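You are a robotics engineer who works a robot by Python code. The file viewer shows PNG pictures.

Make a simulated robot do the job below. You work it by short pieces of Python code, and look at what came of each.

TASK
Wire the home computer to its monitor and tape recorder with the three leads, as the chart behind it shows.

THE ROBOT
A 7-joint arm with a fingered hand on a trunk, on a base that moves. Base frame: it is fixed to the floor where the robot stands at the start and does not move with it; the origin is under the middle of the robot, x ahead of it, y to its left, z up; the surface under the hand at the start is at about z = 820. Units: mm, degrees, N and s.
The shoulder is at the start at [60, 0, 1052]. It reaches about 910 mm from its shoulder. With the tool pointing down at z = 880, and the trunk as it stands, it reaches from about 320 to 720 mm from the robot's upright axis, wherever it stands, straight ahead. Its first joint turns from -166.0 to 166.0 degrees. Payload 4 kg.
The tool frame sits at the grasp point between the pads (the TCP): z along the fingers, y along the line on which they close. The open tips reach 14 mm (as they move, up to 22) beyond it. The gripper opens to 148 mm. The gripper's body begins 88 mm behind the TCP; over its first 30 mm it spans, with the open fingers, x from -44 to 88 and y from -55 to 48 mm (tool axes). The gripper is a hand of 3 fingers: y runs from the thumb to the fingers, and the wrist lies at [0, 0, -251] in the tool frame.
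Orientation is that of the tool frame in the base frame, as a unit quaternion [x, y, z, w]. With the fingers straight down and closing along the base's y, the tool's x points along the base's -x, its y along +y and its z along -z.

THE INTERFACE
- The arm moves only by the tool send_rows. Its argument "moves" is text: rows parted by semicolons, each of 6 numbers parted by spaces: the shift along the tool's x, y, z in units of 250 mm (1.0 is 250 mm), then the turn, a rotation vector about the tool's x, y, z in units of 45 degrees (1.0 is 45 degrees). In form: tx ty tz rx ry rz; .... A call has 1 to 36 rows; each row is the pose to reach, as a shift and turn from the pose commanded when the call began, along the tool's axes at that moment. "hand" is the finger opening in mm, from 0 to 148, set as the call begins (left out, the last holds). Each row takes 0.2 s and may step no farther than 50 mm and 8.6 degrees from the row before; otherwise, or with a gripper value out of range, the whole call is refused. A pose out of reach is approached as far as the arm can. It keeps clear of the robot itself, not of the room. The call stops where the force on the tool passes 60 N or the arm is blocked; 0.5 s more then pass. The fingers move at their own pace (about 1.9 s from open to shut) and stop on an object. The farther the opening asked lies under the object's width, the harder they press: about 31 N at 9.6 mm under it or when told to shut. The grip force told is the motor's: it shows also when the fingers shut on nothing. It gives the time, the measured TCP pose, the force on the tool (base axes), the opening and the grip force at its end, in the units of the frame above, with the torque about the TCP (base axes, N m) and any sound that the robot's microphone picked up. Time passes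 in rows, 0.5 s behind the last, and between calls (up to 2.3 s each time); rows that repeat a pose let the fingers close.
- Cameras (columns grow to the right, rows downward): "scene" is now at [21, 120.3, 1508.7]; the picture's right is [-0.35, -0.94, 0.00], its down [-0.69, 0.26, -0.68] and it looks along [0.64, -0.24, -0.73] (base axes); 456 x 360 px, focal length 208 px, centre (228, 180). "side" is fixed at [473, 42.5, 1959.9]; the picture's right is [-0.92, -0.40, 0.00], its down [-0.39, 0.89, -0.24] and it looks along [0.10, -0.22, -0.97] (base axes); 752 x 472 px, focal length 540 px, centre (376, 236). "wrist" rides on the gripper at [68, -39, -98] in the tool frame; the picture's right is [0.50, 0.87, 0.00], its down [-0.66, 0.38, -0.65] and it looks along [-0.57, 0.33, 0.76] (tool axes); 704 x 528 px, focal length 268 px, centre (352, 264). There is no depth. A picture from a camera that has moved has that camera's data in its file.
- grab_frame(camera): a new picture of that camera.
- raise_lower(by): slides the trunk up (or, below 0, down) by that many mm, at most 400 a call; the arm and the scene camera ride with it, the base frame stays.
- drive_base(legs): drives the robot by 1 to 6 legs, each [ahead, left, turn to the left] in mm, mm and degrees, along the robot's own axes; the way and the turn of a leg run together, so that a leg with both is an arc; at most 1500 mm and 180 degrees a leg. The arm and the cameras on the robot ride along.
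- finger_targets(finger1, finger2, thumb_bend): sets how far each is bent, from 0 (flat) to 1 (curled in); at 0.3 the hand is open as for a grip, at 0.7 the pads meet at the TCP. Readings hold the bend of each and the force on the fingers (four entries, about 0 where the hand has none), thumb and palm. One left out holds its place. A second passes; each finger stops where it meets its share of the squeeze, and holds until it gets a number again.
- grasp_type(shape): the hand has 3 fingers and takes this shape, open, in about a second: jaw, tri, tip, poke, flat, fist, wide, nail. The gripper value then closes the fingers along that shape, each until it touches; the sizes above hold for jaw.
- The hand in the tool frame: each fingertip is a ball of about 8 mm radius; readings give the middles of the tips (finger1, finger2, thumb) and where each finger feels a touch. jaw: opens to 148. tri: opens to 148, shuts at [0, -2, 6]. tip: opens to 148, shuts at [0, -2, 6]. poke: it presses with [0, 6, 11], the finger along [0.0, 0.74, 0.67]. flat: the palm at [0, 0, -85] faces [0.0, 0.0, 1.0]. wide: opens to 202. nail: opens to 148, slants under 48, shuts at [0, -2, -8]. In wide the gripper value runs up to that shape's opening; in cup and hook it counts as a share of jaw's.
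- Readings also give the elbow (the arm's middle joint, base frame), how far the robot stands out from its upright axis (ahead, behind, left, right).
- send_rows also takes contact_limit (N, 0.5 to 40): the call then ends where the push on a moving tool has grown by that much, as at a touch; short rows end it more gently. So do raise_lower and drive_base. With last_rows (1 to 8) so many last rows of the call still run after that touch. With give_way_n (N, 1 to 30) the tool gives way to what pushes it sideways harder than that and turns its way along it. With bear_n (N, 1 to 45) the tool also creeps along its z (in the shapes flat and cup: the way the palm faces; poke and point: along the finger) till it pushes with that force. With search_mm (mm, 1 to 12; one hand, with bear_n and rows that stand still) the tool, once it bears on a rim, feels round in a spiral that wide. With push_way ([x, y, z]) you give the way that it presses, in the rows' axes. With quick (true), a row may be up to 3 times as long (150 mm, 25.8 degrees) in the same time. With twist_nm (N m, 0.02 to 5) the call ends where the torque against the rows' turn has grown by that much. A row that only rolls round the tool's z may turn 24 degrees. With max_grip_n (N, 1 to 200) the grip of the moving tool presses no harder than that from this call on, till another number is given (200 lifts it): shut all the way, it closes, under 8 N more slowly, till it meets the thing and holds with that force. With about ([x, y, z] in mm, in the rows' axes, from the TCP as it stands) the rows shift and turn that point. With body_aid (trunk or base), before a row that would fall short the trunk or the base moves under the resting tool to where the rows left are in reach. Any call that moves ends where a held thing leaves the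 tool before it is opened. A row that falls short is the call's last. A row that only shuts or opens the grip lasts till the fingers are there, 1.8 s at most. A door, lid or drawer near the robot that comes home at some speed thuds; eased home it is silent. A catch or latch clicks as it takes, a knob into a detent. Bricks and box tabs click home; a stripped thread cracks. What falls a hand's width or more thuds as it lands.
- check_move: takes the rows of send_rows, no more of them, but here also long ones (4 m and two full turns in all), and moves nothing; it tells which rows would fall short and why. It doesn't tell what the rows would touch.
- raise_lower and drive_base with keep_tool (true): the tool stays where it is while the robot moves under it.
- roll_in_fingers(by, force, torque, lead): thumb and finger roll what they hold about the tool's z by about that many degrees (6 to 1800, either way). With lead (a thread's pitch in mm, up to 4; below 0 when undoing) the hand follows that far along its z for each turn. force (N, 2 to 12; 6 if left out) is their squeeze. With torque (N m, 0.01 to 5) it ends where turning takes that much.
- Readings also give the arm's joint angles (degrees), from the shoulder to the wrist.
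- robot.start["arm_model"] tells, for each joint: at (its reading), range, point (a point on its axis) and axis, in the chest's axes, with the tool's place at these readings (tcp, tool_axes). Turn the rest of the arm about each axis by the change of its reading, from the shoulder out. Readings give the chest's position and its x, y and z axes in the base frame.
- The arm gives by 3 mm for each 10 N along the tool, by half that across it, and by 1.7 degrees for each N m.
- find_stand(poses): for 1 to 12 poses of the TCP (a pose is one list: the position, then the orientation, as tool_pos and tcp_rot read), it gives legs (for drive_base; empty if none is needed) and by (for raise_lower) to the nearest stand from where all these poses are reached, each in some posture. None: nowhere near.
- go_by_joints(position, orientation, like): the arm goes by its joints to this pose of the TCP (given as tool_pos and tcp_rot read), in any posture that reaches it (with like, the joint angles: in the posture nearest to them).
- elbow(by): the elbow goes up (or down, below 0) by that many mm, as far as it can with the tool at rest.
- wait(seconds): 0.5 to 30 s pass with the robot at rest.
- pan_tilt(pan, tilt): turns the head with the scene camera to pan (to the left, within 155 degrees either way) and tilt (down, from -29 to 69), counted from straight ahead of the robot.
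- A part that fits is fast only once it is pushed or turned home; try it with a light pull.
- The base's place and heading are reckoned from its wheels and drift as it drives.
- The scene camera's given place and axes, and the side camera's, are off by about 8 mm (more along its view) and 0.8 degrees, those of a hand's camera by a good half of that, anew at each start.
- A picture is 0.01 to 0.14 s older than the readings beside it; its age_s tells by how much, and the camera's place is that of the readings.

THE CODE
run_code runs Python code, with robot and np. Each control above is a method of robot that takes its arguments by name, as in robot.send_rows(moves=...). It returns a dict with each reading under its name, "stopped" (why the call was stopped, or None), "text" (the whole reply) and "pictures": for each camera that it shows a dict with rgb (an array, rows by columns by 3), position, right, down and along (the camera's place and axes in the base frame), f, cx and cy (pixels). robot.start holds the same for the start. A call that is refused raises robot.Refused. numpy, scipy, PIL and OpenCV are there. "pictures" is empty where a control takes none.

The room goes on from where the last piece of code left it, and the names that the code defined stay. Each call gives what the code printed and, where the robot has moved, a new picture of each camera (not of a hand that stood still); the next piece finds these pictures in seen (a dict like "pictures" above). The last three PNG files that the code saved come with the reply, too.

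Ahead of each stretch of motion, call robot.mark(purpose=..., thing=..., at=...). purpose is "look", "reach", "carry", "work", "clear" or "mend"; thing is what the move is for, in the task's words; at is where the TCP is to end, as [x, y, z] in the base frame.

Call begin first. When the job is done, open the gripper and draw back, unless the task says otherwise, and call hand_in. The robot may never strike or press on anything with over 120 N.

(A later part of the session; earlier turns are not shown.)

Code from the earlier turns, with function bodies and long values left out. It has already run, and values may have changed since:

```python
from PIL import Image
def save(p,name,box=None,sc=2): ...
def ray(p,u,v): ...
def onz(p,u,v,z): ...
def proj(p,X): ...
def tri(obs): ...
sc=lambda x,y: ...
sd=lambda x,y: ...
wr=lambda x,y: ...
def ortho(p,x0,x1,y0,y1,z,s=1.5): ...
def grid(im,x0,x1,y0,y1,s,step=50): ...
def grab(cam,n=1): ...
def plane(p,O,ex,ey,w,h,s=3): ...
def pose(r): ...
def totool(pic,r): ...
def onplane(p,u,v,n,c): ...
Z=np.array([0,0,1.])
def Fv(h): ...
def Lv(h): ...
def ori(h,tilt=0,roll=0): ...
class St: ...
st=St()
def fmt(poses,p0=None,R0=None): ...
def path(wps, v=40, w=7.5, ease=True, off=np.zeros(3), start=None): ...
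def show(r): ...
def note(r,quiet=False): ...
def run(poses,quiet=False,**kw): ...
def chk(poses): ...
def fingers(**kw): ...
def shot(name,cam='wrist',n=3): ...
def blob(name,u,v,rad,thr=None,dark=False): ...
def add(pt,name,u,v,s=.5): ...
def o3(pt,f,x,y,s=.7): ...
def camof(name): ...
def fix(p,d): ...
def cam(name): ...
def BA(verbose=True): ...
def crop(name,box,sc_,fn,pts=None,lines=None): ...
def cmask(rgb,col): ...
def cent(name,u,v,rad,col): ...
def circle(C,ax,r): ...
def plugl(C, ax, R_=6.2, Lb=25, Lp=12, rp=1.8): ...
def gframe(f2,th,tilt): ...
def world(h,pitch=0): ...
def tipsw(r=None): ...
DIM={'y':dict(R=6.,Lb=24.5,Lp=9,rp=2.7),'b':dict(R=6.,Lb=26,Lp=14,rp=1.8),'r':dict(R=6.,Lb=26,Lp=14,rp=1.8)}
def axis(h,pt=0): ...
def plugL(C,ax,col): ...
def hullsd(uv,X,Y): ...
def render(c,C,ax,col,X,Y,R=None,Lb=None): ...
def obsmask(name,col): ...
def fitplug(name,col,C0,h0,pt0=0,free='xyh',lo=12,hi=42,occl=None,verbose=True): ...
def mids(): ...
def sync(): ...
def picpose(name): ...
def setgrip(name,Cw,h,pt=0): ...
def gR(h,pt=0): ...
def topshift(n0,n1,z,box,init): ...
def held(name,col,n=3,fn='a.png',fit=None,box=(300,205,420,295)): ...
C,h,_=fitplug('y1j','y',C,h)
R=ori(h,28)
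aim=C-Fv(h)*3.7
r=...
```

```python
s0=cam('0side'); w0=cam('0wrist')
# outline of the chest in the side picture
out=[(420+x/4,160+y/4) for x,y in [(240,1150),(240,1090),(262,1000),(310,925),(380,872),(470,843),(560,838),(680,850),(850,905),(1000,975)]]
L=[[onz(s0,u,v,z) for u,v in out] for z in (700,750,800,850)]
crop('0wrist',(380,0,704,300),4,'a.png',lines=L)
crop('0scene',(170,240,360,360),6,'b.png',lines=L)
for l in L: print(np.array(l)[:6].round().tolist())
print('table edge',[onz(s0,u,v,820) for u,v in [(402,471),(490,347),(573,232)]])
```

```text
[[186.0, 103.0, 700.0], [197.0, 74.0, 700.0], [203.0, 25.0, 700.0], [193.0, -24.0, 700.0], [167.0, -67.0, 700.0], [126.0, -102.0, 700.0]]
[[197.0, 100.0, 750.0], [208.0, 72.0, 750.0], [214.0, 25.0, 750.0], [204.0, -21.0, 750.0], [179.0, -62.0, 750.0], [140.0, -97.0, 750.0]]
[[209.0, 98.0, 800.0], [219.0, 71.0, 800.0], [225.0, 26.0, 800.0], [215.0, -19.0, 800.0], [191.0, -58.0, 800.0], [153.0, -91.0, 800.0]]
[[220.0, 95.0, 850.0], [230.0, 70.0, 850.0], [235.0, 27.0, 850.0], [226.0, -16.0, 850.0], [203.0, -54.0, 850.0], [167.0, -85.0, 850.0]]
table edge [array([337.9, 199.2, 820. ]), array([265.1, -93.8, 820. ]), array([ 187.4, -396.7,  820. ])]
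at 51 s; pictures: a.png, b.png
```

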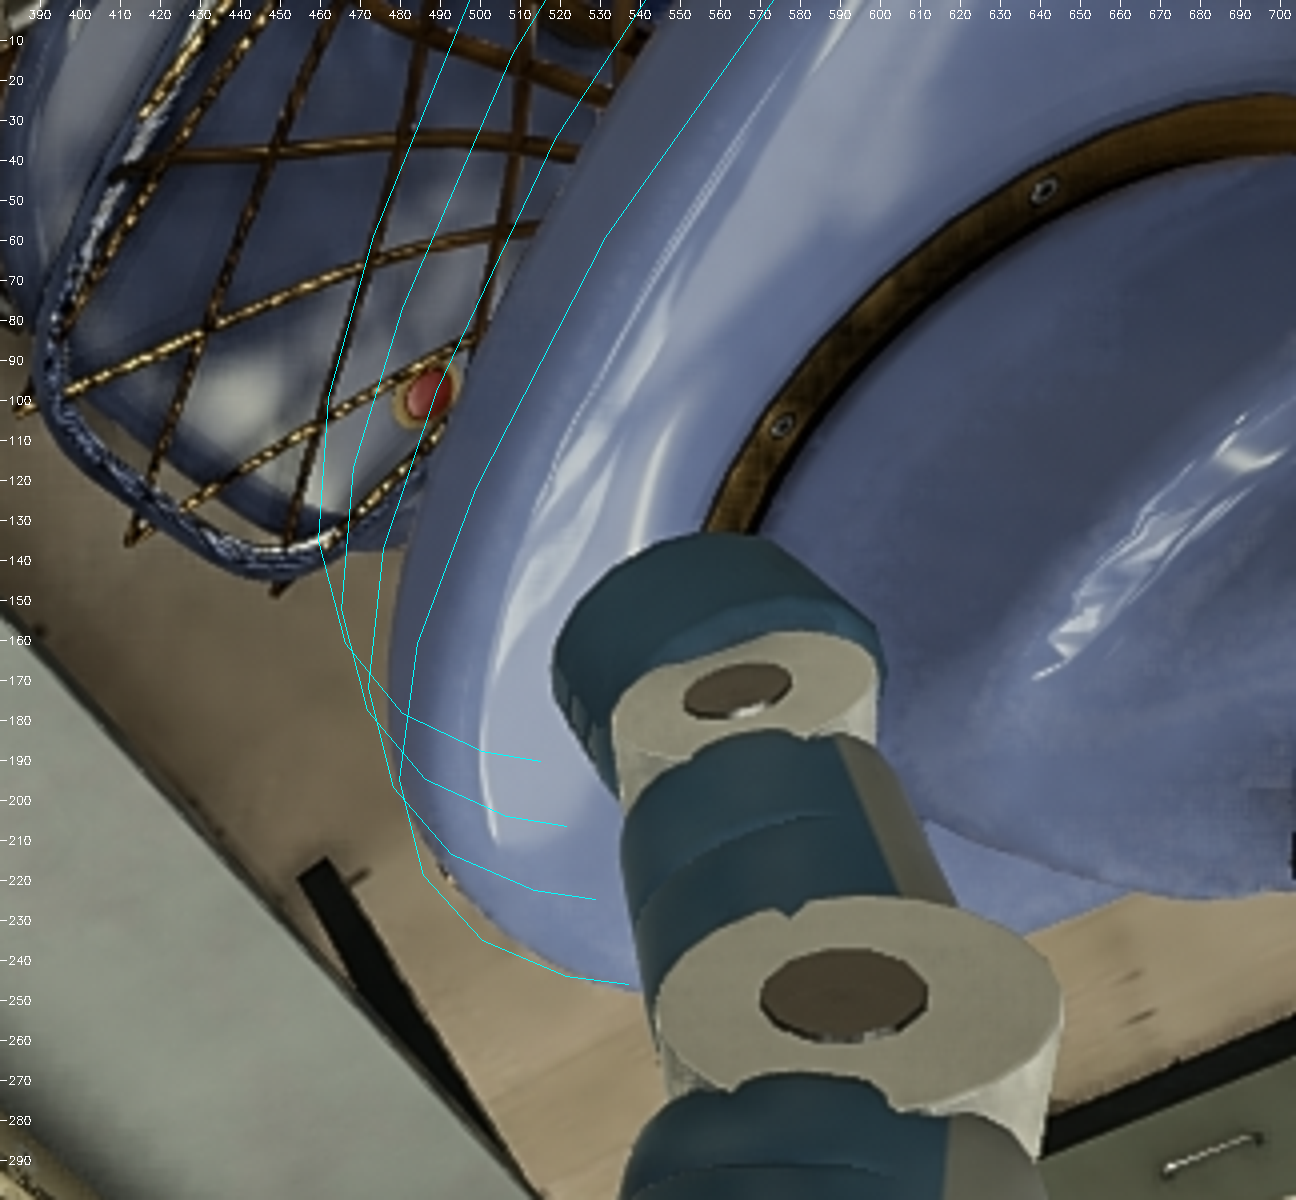

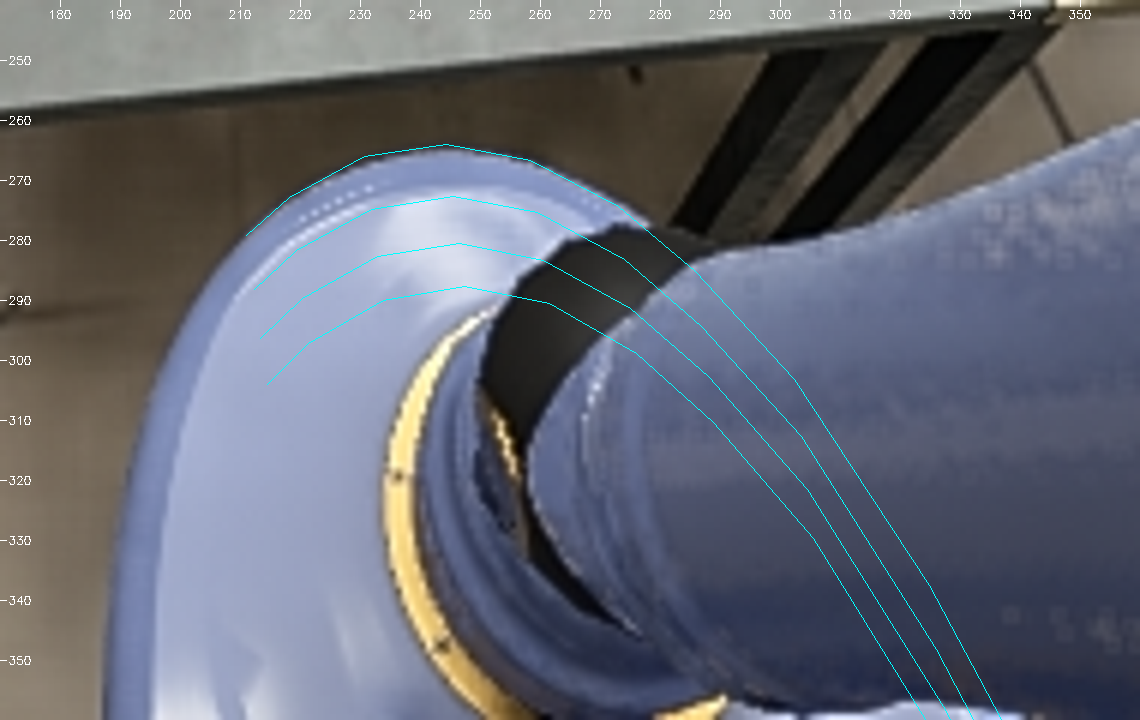

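```python
c0=cam('0scene')
for z in (0,200,400,600,780): print(z,'leg scene',onz(c0,305,250,z),onz(c0,284,277,z),'leg wrist',onz(w0,318,66,z),onz(w0,290,30,z))
for z in (100,200,300,400): print(z,'base wrist',onz(w0,364,42,z),onz(w0,392,100,z),onz(w0,448,146,z),'base side',onz(s0,502,331,z),onz(s0,545,343,z),onz(s0,436,432,z))
crop('0wrist',(230,0,520,170),5,'a.png');
```

```text
0 leg scene [ 434.5 -665.8    0. ] [ 321.4 -415.6    0. ] leg wrist [ 284. -357.    0.] [ 242.9 -480.7    0. ]
200 leg scene [ 378.8 -561.3  200. ] [ 280.7 -344.3  200. ] leg wrist [ 260.9 -346.5  200. ] [ 226.7 -449.6  200. ]
400 leg scene [ 323.1 -456.9  400. ] [ 239.9 -273.   400. ] leg wrist [ 237.8 -336.   400. ] [ 210.4 -418.4  400. ]
600 leg scene [ 267.3 -352.5  600. ] [ 199.2 -201.7  600. ] leg wrist [ 214.7 -325.5  600. ] [ 194.2 -387.3  600. ]
780 leg scene [ 217.2 -258.5  780. ] [ 162.5 -137.5  780. ] leg wrist [ 193.9 -316.1  780. ] [ 179.5 -359.3  780. ]
100 base wrist [ 144.  -252.6  100. ] [228.4 -83.3 100. ] [244.8 197.9 100. ] base side [ 116.8 -245.6  100. ] [ -30.7 -266.9  100. ] [199.  145.6 100. ]
200 base wrist [ 144.1 -256.4  200. ] [ 220.8 -102.5  200. ] [235.8 153.1 200. ] base side [ 135.9 -230.2  200. ] [  -3.7 -250.3  200. ] [213.6 140.  200. ]
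300 base wrist [ 144.3 -260.2  300. ] [ 213.3 -121.7  300. ] [226.7 108.2 300. ] base side [ 154.9 -214.7  300. ] [  23.3 -233.8  300. ] [228.2 134.4 300. ]
400 base wrist [ 144.4 -264.   400. ] [ 205.8 -140.9  400. ] [217.7  63.4 400. ] base side [ 173.9 -199.3  400. ] [  50.2 -217.2  400. ] [242.9 128.8 400. ]
at 51 s; pictures: a.png
```

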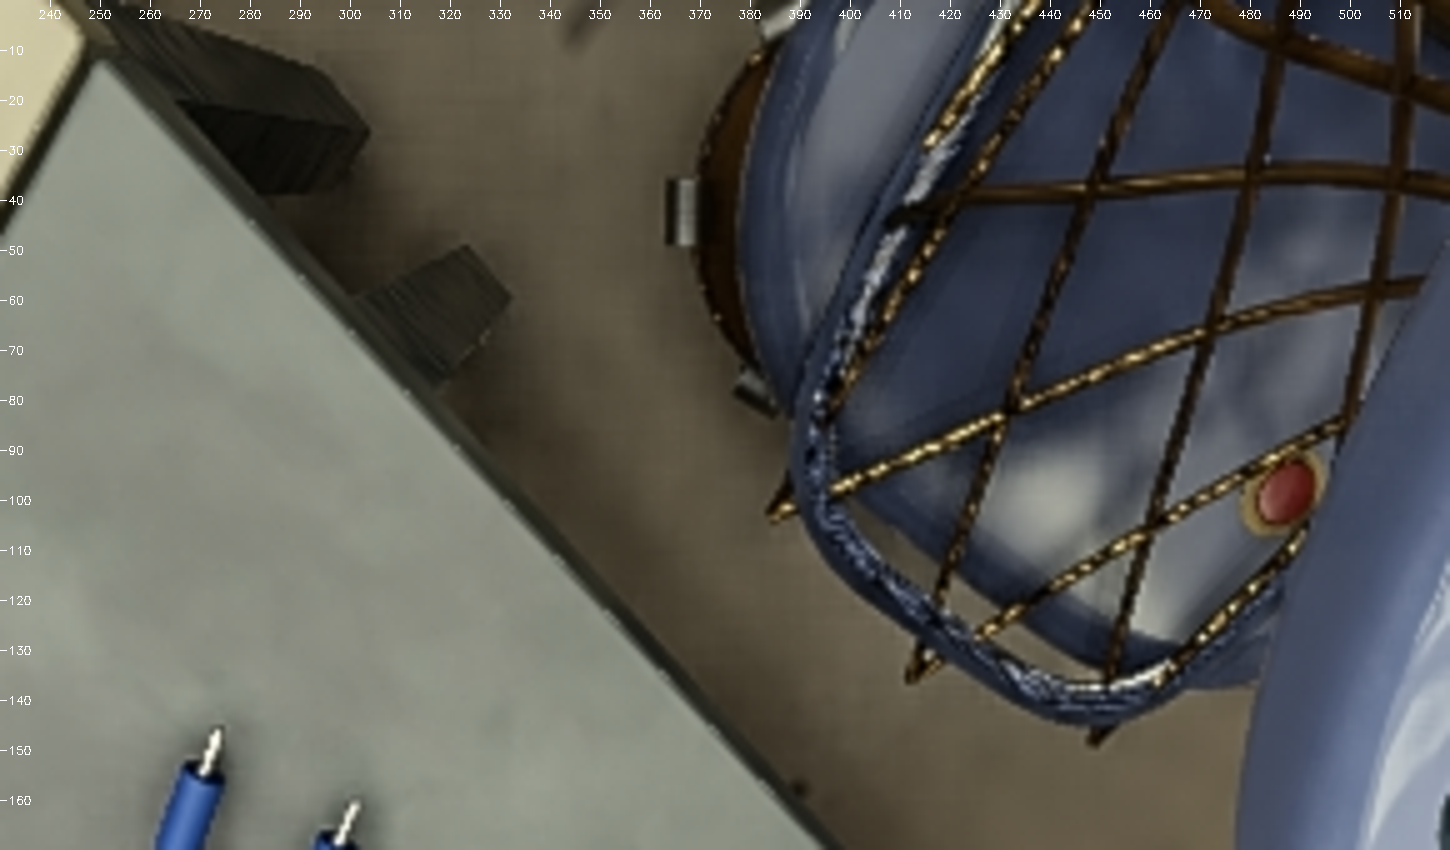

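```python
c=cam('y1m'); C,h,_=fitplug('y1m','y',onz(c,352,228,826),-30)
robot.mark(purpose='mend',thing='first plug of the yellow lead',at=(C-Fv(h)*25+Z*20).tolist())
r=note(robot.drive_base(legs=[[20,-60,0]],keep_tool=True,contact_limit=10)); print(r['robot x, y, heading']); sync()
TILT=10
def gripat(C,h,col,tilt,zT_,ysh=11.):
    # tool pose that puts the plug's shoulder at y=ysh of the tool; zT_ is the height of the two front tips
    R=ori(h,tilt); sh=C-Fv(h)*DIM[col]['Lb']/2; p=sh-R@np.array([0,ysh,-5.]); p[2]=zT_-(R@np.array([0,9.5,-8.6]))[2]; return p,R
pg,R=gripat(C,h,'y',TILT,856)
P=path([(pg,R)],v=15,w=3); chk(P+path([(pg-Z*28,R)],start=P[-1]))
run(P+P[-1:],hand=22,max_grip_n=8); print(tipsw())
shot('y1n',n=1); C,h,_=fitplug('y1n','y',C,h); crop('y1n',(270,170,470,330),6,'a.png',lines=plugL(C,axis(h),'y'),pts=list(tipsw()));
```

```text
y1m {'x': 724.99, 'y': -382.39, 'z': 826.0, 'h': -31.19, 'p': 0.0, 'R': 6.05, 'L': 26.5} rms 0.141
t 53.5 stopped: None | pos [717.0, -370.1, 851.2] F [-0.2, 0.0, -1.0] T [0.01, -0.02, -0.01] 
  bend [0.74, 0.69, 0.92] ff [0.0, 0.1, 0.0, 0.1, 0.1, 0.0] tips [[4.5, 3.2, -7.4], [-16.6, 10.8, -8.0], [0.4, 19.5, -27.5]] w 12.9 gf 0.0 
  q [4.1, 62.4, -40.6, 66.2, 48.1, 37.4, -16.2] elbow [390.0, -103.3, 1184.5] chest [20.2, -58.2, 1054.4]
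[20.9, -52.7, -0.1]
every row is in reach
fingertips at the last pose, as now bent (base frame): [[708.0, -368.0, 826.0], [703.0, -390.0, 828.0], [717.0, -379.0, 849.0]]
t 55.8 stopped: None | pos [703.7, -371.8, 846.3] F [0.0, 0.5, -0.2] T [-0.02, -0.01, -0.05] 
  bend [0.7, 0.7, 0.57] ff [0.0, 0.0, 0.0, 0.0, 0.1, 0.1] tips [[15.9, 8.7, -7.4], [-16.1, 9.0, -7.5], [-0.3, -18.3, -7.9]] w 21.1 gf 0.2 
  q [16.0, 74.7, -41.5, 32.1, 41.5, 70.7, -5.8] elbow [392.2, -172.0, 1117.0] chest [20.2, -58.1, 1054.4]
  >> joints allow a turn about the tool's z of: [180.0, -170.0]
  meas-cmd [-1.4 -1.4  0.4] [ 0.1 -0.2 -0.3]
[[ 718.2 -362.1  855.2]
 [ 701.7 -389.5  855.2]
 [ 687.  -361.9  850.9]]
y1n {'x': 724.98, 'y': -380.78, 'z': 826.0, 'h': -34.67, 'p': 0.0, 'R': 6.05, 'L': 26.5} rms 0.195
at 56 s; pictures: scene, wrist, side, a.png
```

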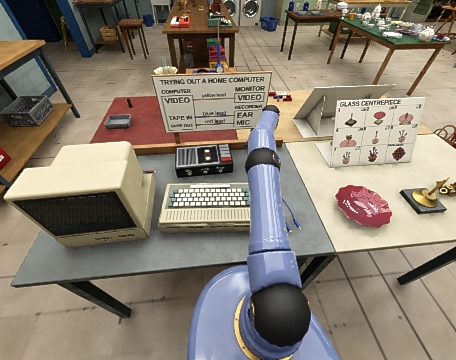

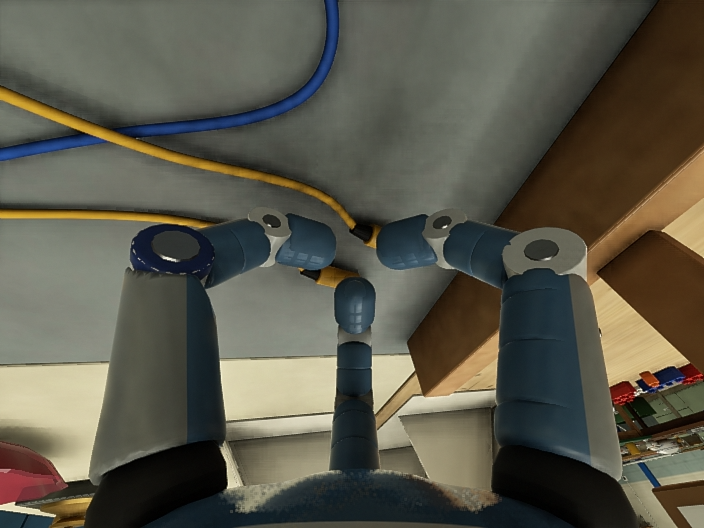

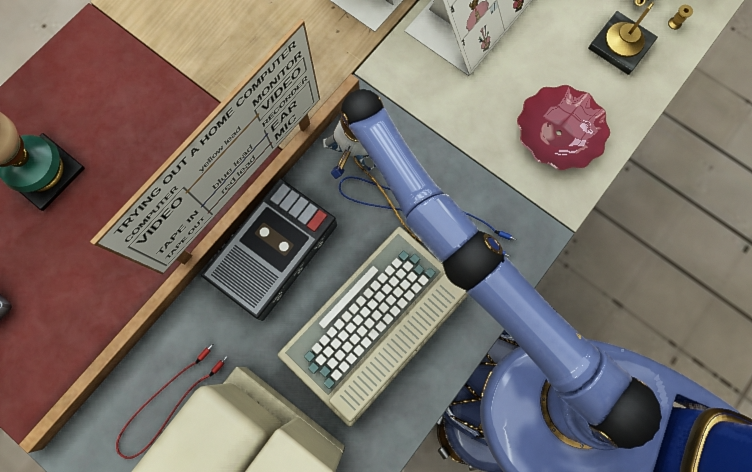

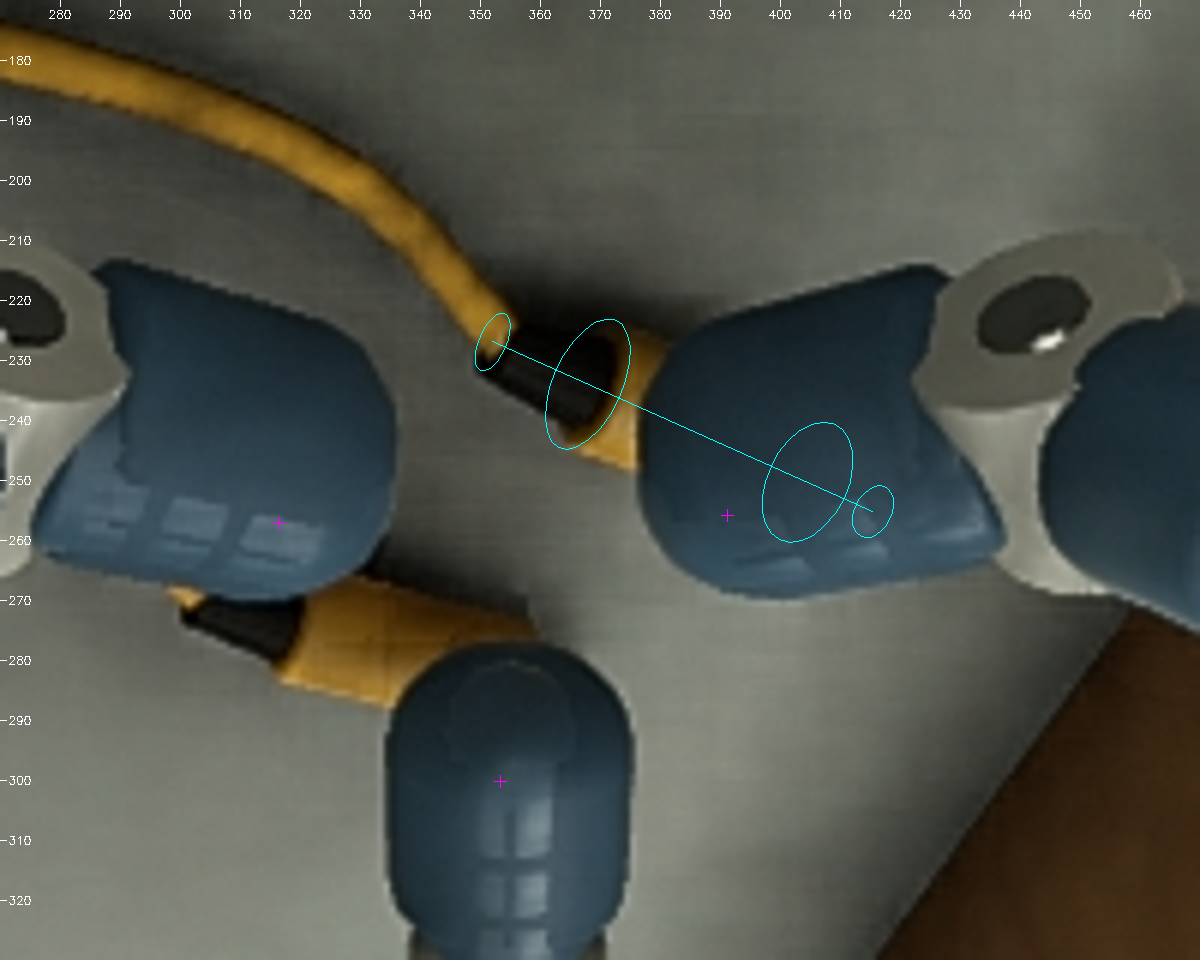

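```python
sh=C-Fv(h)*13.25; h=-32; C=sh+Fv(h)*13.25
sync(); pg,R=gripat(C,h,'y',TILT,826,12.); pg=pg+Lv(h)*.7
robot.mark(purpose='reach',thing='first plug of the yellow lead',at=pg.tolist())
run(path([(pg+Z*14,R)],v=8),hand=17,quiet=True); print(tipsw(), st.r['tool_pos']-st.p)
sync(); r=run(path([(pg+Z*8,R),(pg,R)],v=2.5,ease=False),contact_limit=4.5); print(tipsw())
shot('y1o',n=1); crop('y1o',(270,200,470,360),6,'a.png',lines=plugL(C,axis(h),'y'),pts=list(tipsw()));
```

```text
[[ 718.2 -356.8  839.4]
 [ 703.7 -381.4  840.3]
 [ 690.2 -356.4  835.1]] [0.1 0.6 0.2]
t 58.4 stopped: stopped in row 4: the force on the tool changed by as much as was asked; the commanded pose now lies on the row's line, as far along as the tool got | pos [706.0, -367.2, 825.0] F [-0.5, 0.4, 1.5] T [0.04, 0.03, 0.01] 
  bend [0.71, 0.71, 0.59] ff [0.0, 0.0, 0.0, 0.0, 0.1, 0.0] tips [[14.7, 7.6, -8.2], [-13.8, 8.4, -8.8], [-0.2, -16.3, -9.8]] w 17.0 gf 0.1 
  q [16.3, 77.2, -41.0, 30.1, 41.2, 70.3, -4.2] elbow [394.8, -175.4, 1101.0] chest [20.0, -57.8, 1054.3]
  >> joints allow a turn about the tool's z of: [180.0, -170.0]
  >> stopped in row 4: the force on the tool changed by as much as was asked; the commanded pose now lies on the row's line, as far along as the tool got
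  meas-cmd [0. 0. 0.] [0. 0. 0.]
[[ 719.  -358.   834.3]
 [ 704.5 -382.5  835.1]
 [ 690.9 -358.   832. ]]
at 59 s; pictures: scene, wrist, side, a.png
```

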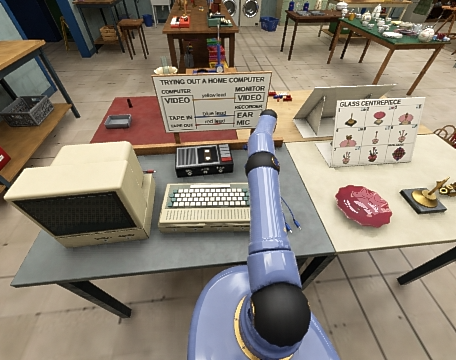

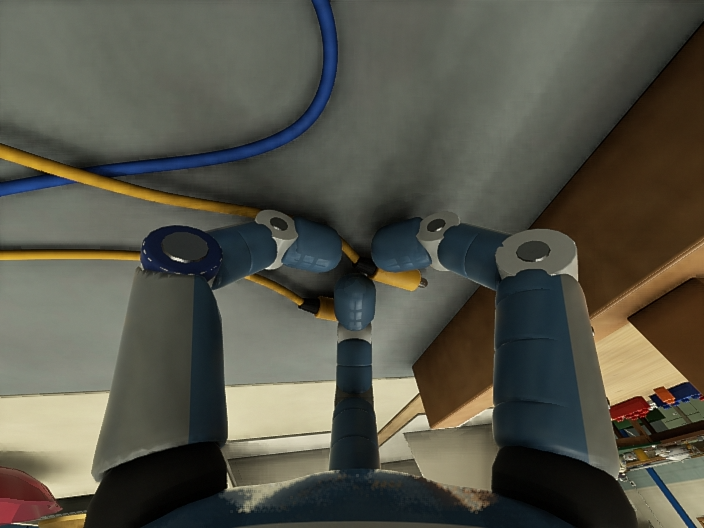

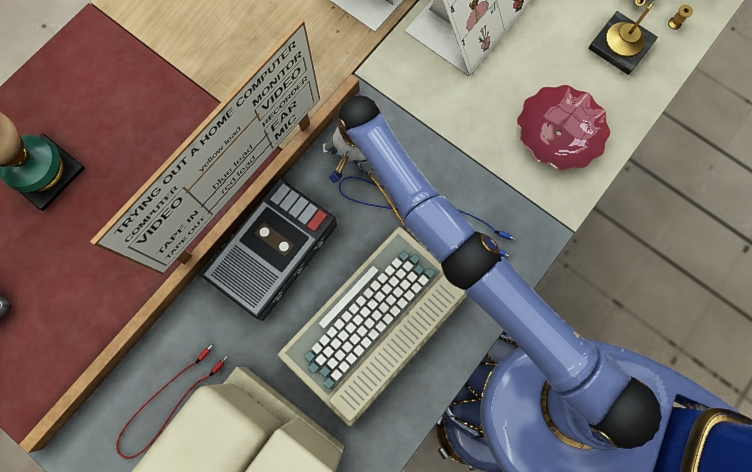

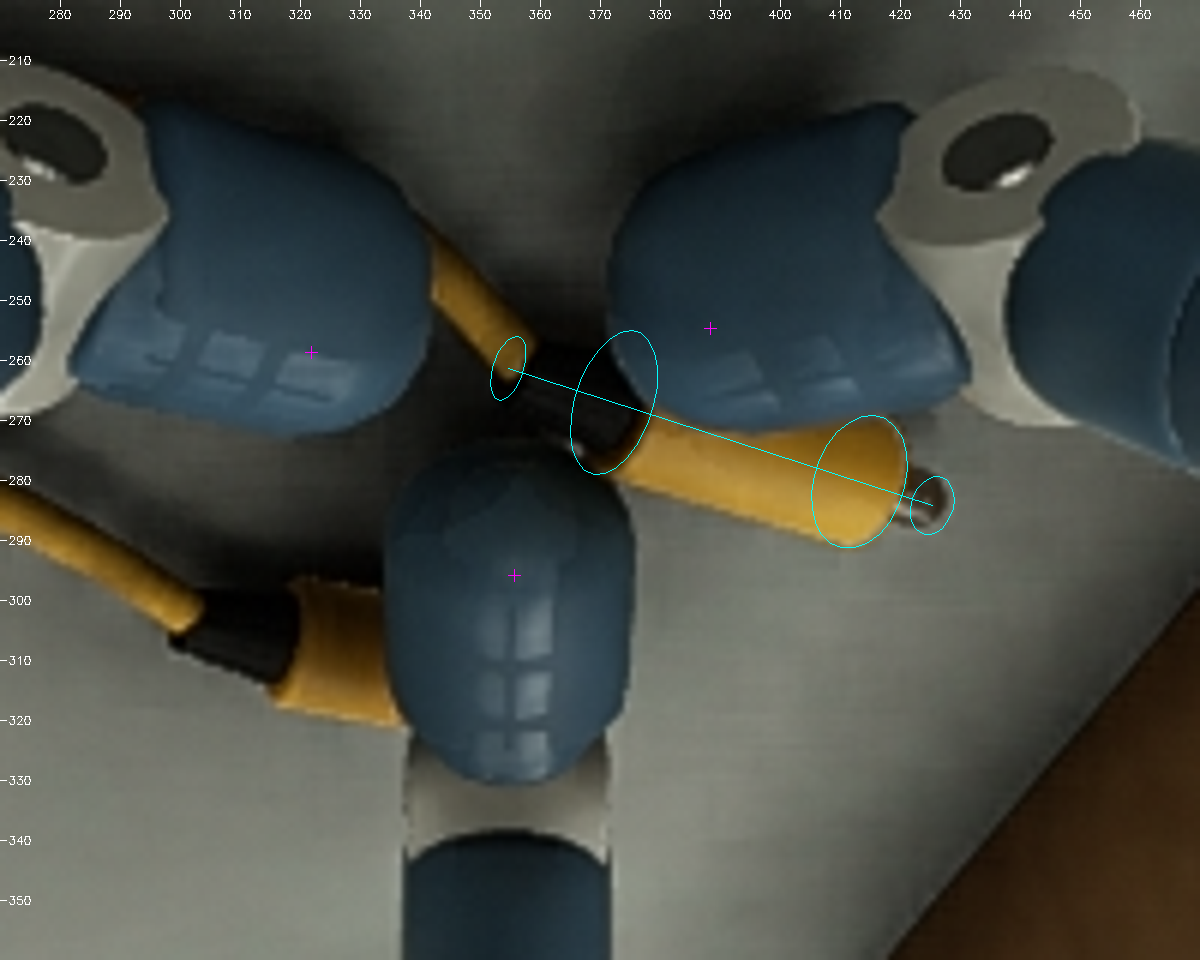

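```python
sync(); r=run(path([(st.p-Z*8,ori(h,9))],v=1.5,ease=False),contact_limit=12); print(tipsw())
shot('y1p',n=1); crop('y1p',(270,200,470,360),6,'a.png',lines=plugL(C,axis(h),'y'),pts=list(tipsw()));
```

```text
t 60.2 stopped: None | pos [705.3, -365.9, 822.5] F [-1.6, 0.4, 13.0] T [0.16, 0.2, 0.01] 
  bend [0.71, 0.71, 0.59] ff [0.0, 0.0, 0.0, 0.0, 0.0, 0.0] tips [[14.7, 7.6, -8.2], [-13.8, 8.4, -8.8], [-0.1, -15.0, -10.0]] w 17.6 gf 0.1 
  q [16.4, 77.5, -40.7, 30.0, 41.2, 70.3, -4.2] elbow [391.2, -177.0, 1099.9] chest [19.0, -57.9, 1054.4]
  >> joints allow a turn about the tool's z of: [180.0, -170.0]
  meas-cmd [-0.7  1.3  5.5] [-0.1 -0.4  0.2]
[[ 718.3 -356.7  831.9]
 [ 703.8 -381.3  832.5]
 [ 691.3 -357.4  829.9]]
at 60 s; pictures: scene, wrist, side, a.png
```

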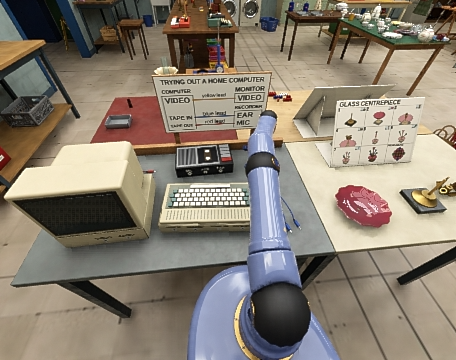

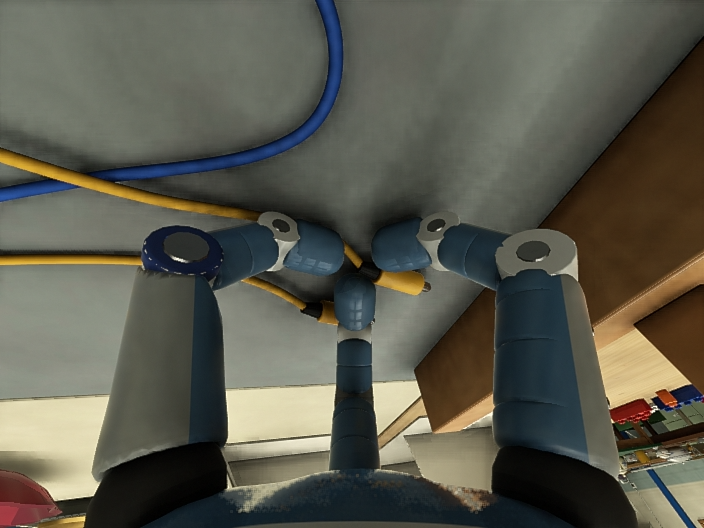

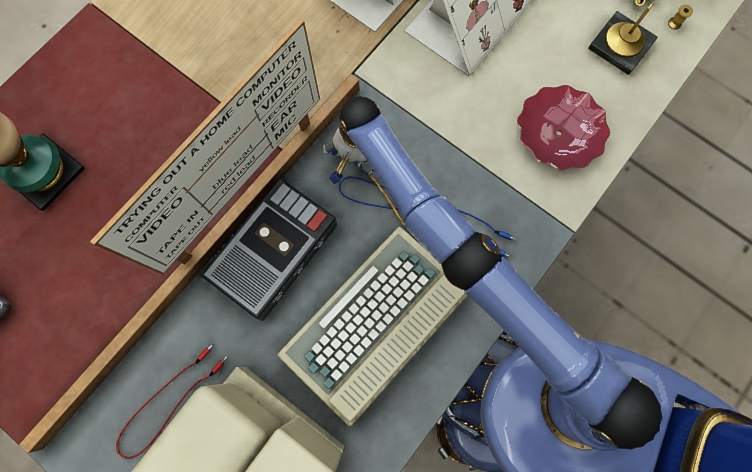

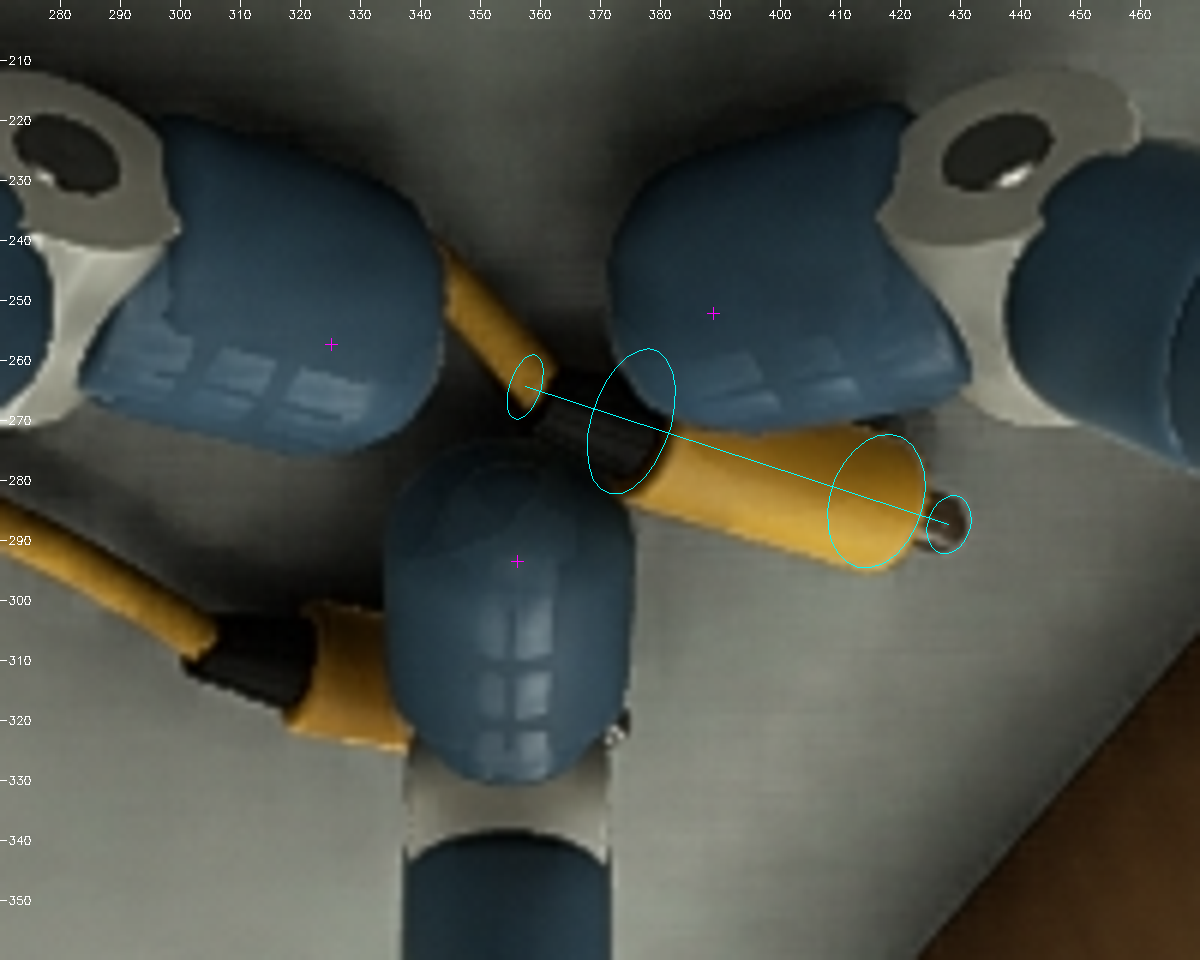

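```python
c=cam('y1n')
for u,v in [(352,225),(344,214),(335,203),(320,192),(300,184)]:
    X=onz(c,u,v,823)-sh; print('cord',round(X@Fv(h),1),round(X@Lv(h),1))
TILT=7; PIN=np.array([0,8.,-8.5])
pg,R=gripat(C,h,'y',TILT,829.5,12.); m=pg+R@PIN
robot.mark(purpose='mend',thing='first plug of the yellow lead',at=pg.tolist())
R2=ori(h+16,TILT)
P=path([(m+Z*7.5-Fv(h)*1,ori(h+5,TILT+1)),(m+Z*7.5-Fv(h)*2,R2),(m+Z*4-Fv(h)*2,R2)],off=PIN,v=5,w=6,ease=False); chk(P)
run(P,quiet=True); print(tipsw())
sync(); r=run(path([(m-Z*2.5-Fv(h)*2,R2)],off=PIN,v=1.5,ease=False),contact_limit=6); print(tipsw())
shot('y1q',n=1); crop('y1q',(270,200,470,360),6,'a.png',lines=plugL(C,axis(h),'y'),pts=list(tipsw()));
```

```text
cord -9.0 -0.3
cord -16.2 3.9
cord -23.3 7.5
cord -32.3 9.6
cord -41.9 9.3
every row is in reach
fingertips at the last pose, as now bent (base frame): [[712.0, -356.0, 832.0], [704.0, -383.0, 832.0], [686.0, -363.0, 832.0]]
[[ 711.2 -354.7  834.6]
 [ 704.  -382.3  835.1]
 [ 683.1 -361.9  831.6]]
t 63.5 stopped: stopped in row 5: the force on the tool changed by as much as was asked; the commanded pose now lies on the row's line, as far along as the tool got | pos [701.0, -367.7, 824.3] F [0.3, -0.6, 3.5] T [0.03, 0.02, 0.0] 
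  bend [0.71, 0.71, 0.59] ff [0.0, 0.0, 0.0, 0.0, 0.0, 0.1] tips [[14.7, 7.6, -8.2], [-13.8, 8.4, -8.8], [0.0, -15.7, -8.8]] w 16.7 gf 0.0 
  q [22.9, 82.0, -32.8, 14.9, 34.3, 78.7, -15.2] elbow [385.1, -207.4, 1068.4] chest [19.9, -58.2, 1050.4]
  >> joints allow a turn about the tool's z of: [190.0, -160.0]
  >> stopped in row 5: the force on the tool changed by as much as was asked; the commanded pose now lies on the row's line, as far along as the tool got
  meas-cmd [0. 0. 0.] [0. 0. 0.]
[[ 711.3 -355.3  833.3]
 [ 704.2 -382.9  834.1]
 [ 685.  -363.1  831.1]]
at 64 s; pictures: scene, wrist, side, a.png
```

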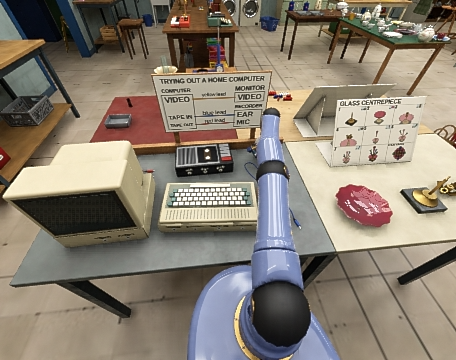

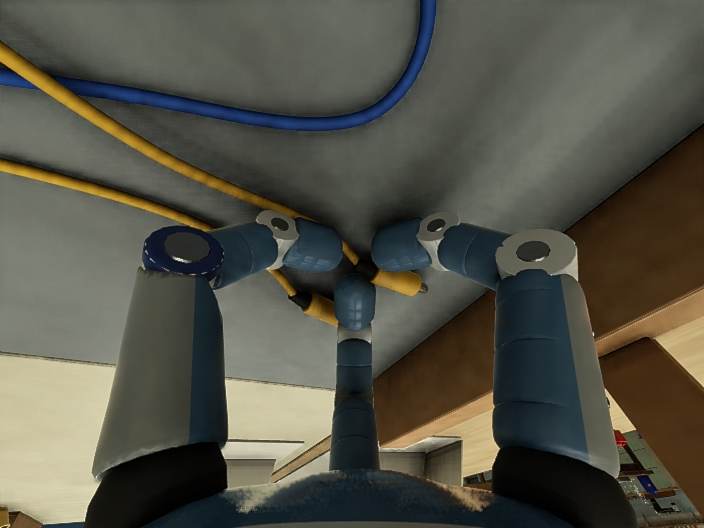

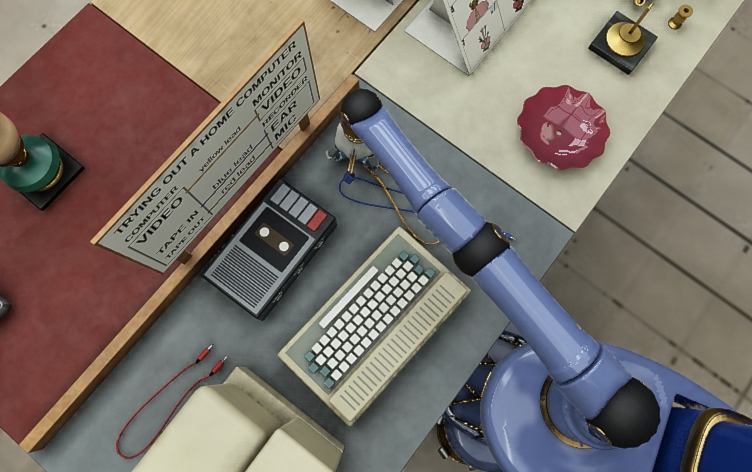

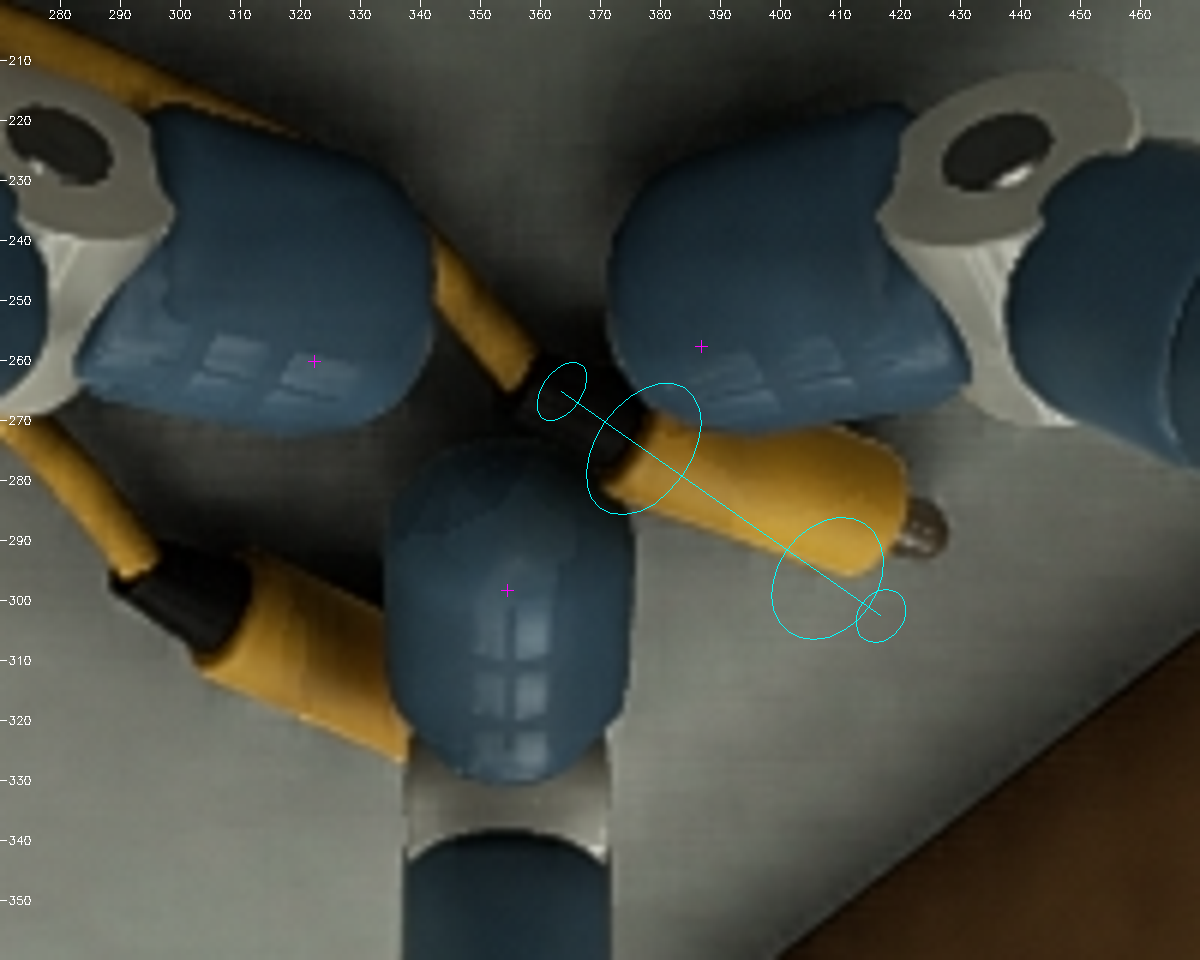

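```python
for nm in ['y1p','y1q']:
    c=cam(nm); pp,RR=picpose(nm)
    pts={'y1p':[(360,265),(345,248),(252,214),(200,206)],'y1q':[(356,262),(343,245),(310,219),(290,211),(250,196),(200,178)]}[nm]
    print(nm,[ (RR.T@(onz(c,u,v,822.5)-pp)).round(1).tolist() for u,v in pts])
C,h,_=fitplug('y1q','y',C,-20)
Image.fromarray(grid(ortho(cam('y1q'),600,760,-440,-290,822,7),600,760,-440,-290,7,20)).save('a.png')
shot('ts','side',3); Image.fromarray(grid(ortho(cam('ts'),560,760,-440,-260,822,5),560,760,-440,-260,5,20)).save('b.png')
```

```text
y1p [[-3.5, 5.6, 1.5], [3.2, -6.5, -0.5], [4.1, -47.5, -7.3], [-0.1, -64.5, -10.1]]
y1q [[-2.9, 3.0, 1.5], [3.8, -7.9, 0.2], [10.1, -26.7, -2.2], [10.1, -35.2, -3.2], [9.7, -50.5, -5.1], [9.0, -67.3, -7.2]]
y1q {'x': 723.68, 'y': -374.59, 'z': 826.0, 'h': -16.65, 'p': 0.0, 'R': 6.05, 'L': 26.5} rms 0.122
at 64 s; pictures: a.png, b.png
```

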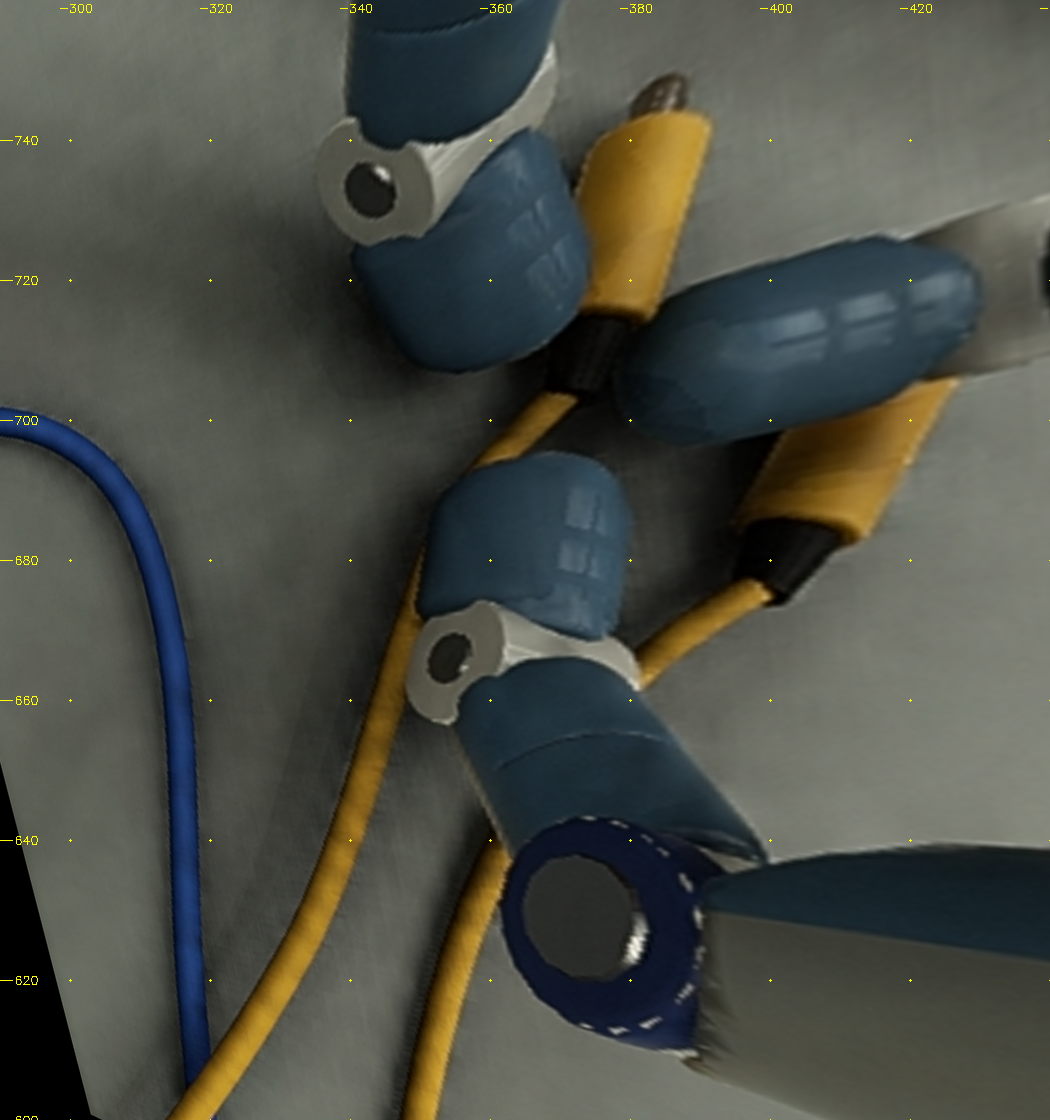

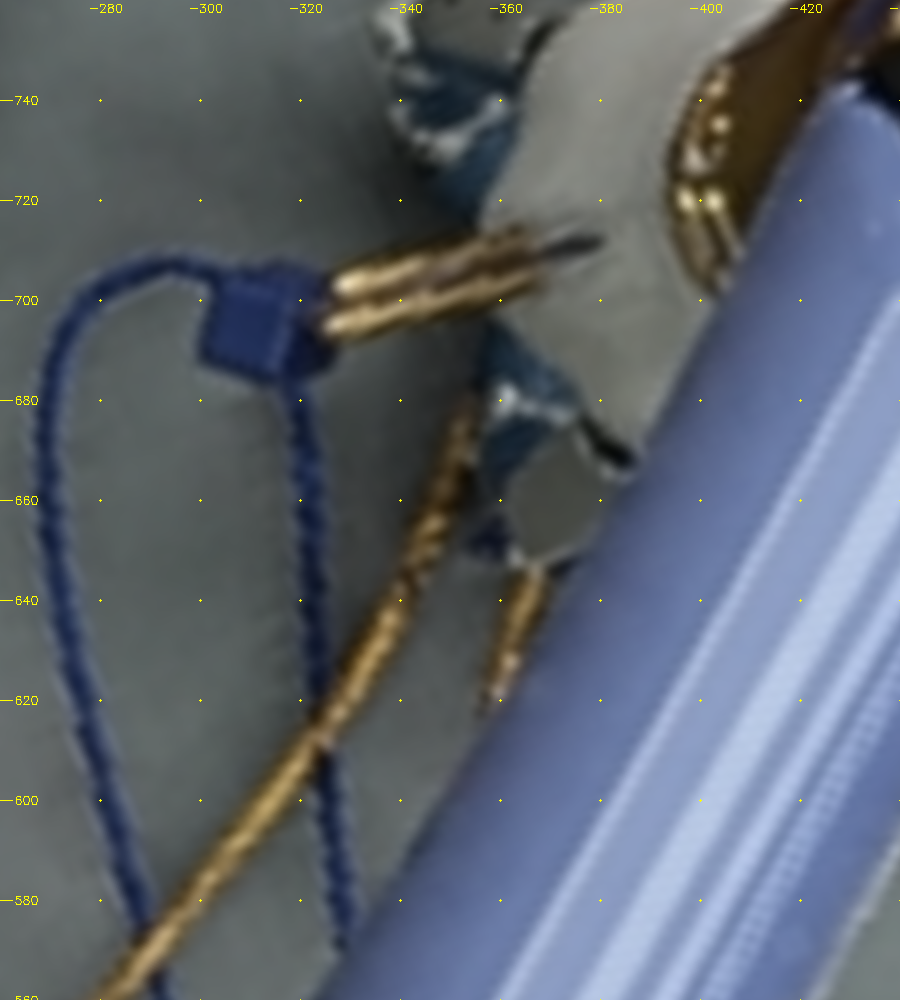

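```python
sync()
robot.mark(purpose='reach',thing='first plug of the yellow lead',at=st.p.tolist())
r=run([(st.p,st.R)]*5,hand=0,max_grip_n=6,bear_n=4); print(tipsw())
shot('y1r',n=1); crop('y1r',(290,210,460,340),7,'a.png',lines=plugL(C,axis(h),'y'),pts=list(tipsw()));
```

```text
t 66.0 stopped: None | pos [701.3, -367.5, 821.9] F [-1.0, 0.3, 4.3] T [0.02, 0.0, -0.01] 
  bend [0.75, 0.74, 0.65] ff [0.1, 0.1, 0.2, 0.0, 0.0, 0.1] tips [[3.5, 4.0, -7.3], [-7.4, 2.9, -9.0], [0.5, -5.5, -8.6]] w 0.0 gf 6.0 
  q [22.6, 81.7, -32.8, 16.1, 34.3, 77.8, -15.6] elbow [380.5, -208.6, 1072.2] chest [19.7, -58.1, 1050.5]
  >> mean force: [-0.6, 0.65, 2.96]
  >> joints allow a turn about the tool's z of: [190.0, -160.0]
  meas-cmd [0. 0. 0.] [0. 0. 0.]
[[ 705.2 -365.   829.6]
 [ 700.9 -375.1  831.2]
 [ 695.2 -365.2  829.7]]
at 66 s; pictures: scene, wrist, side, a.png
```

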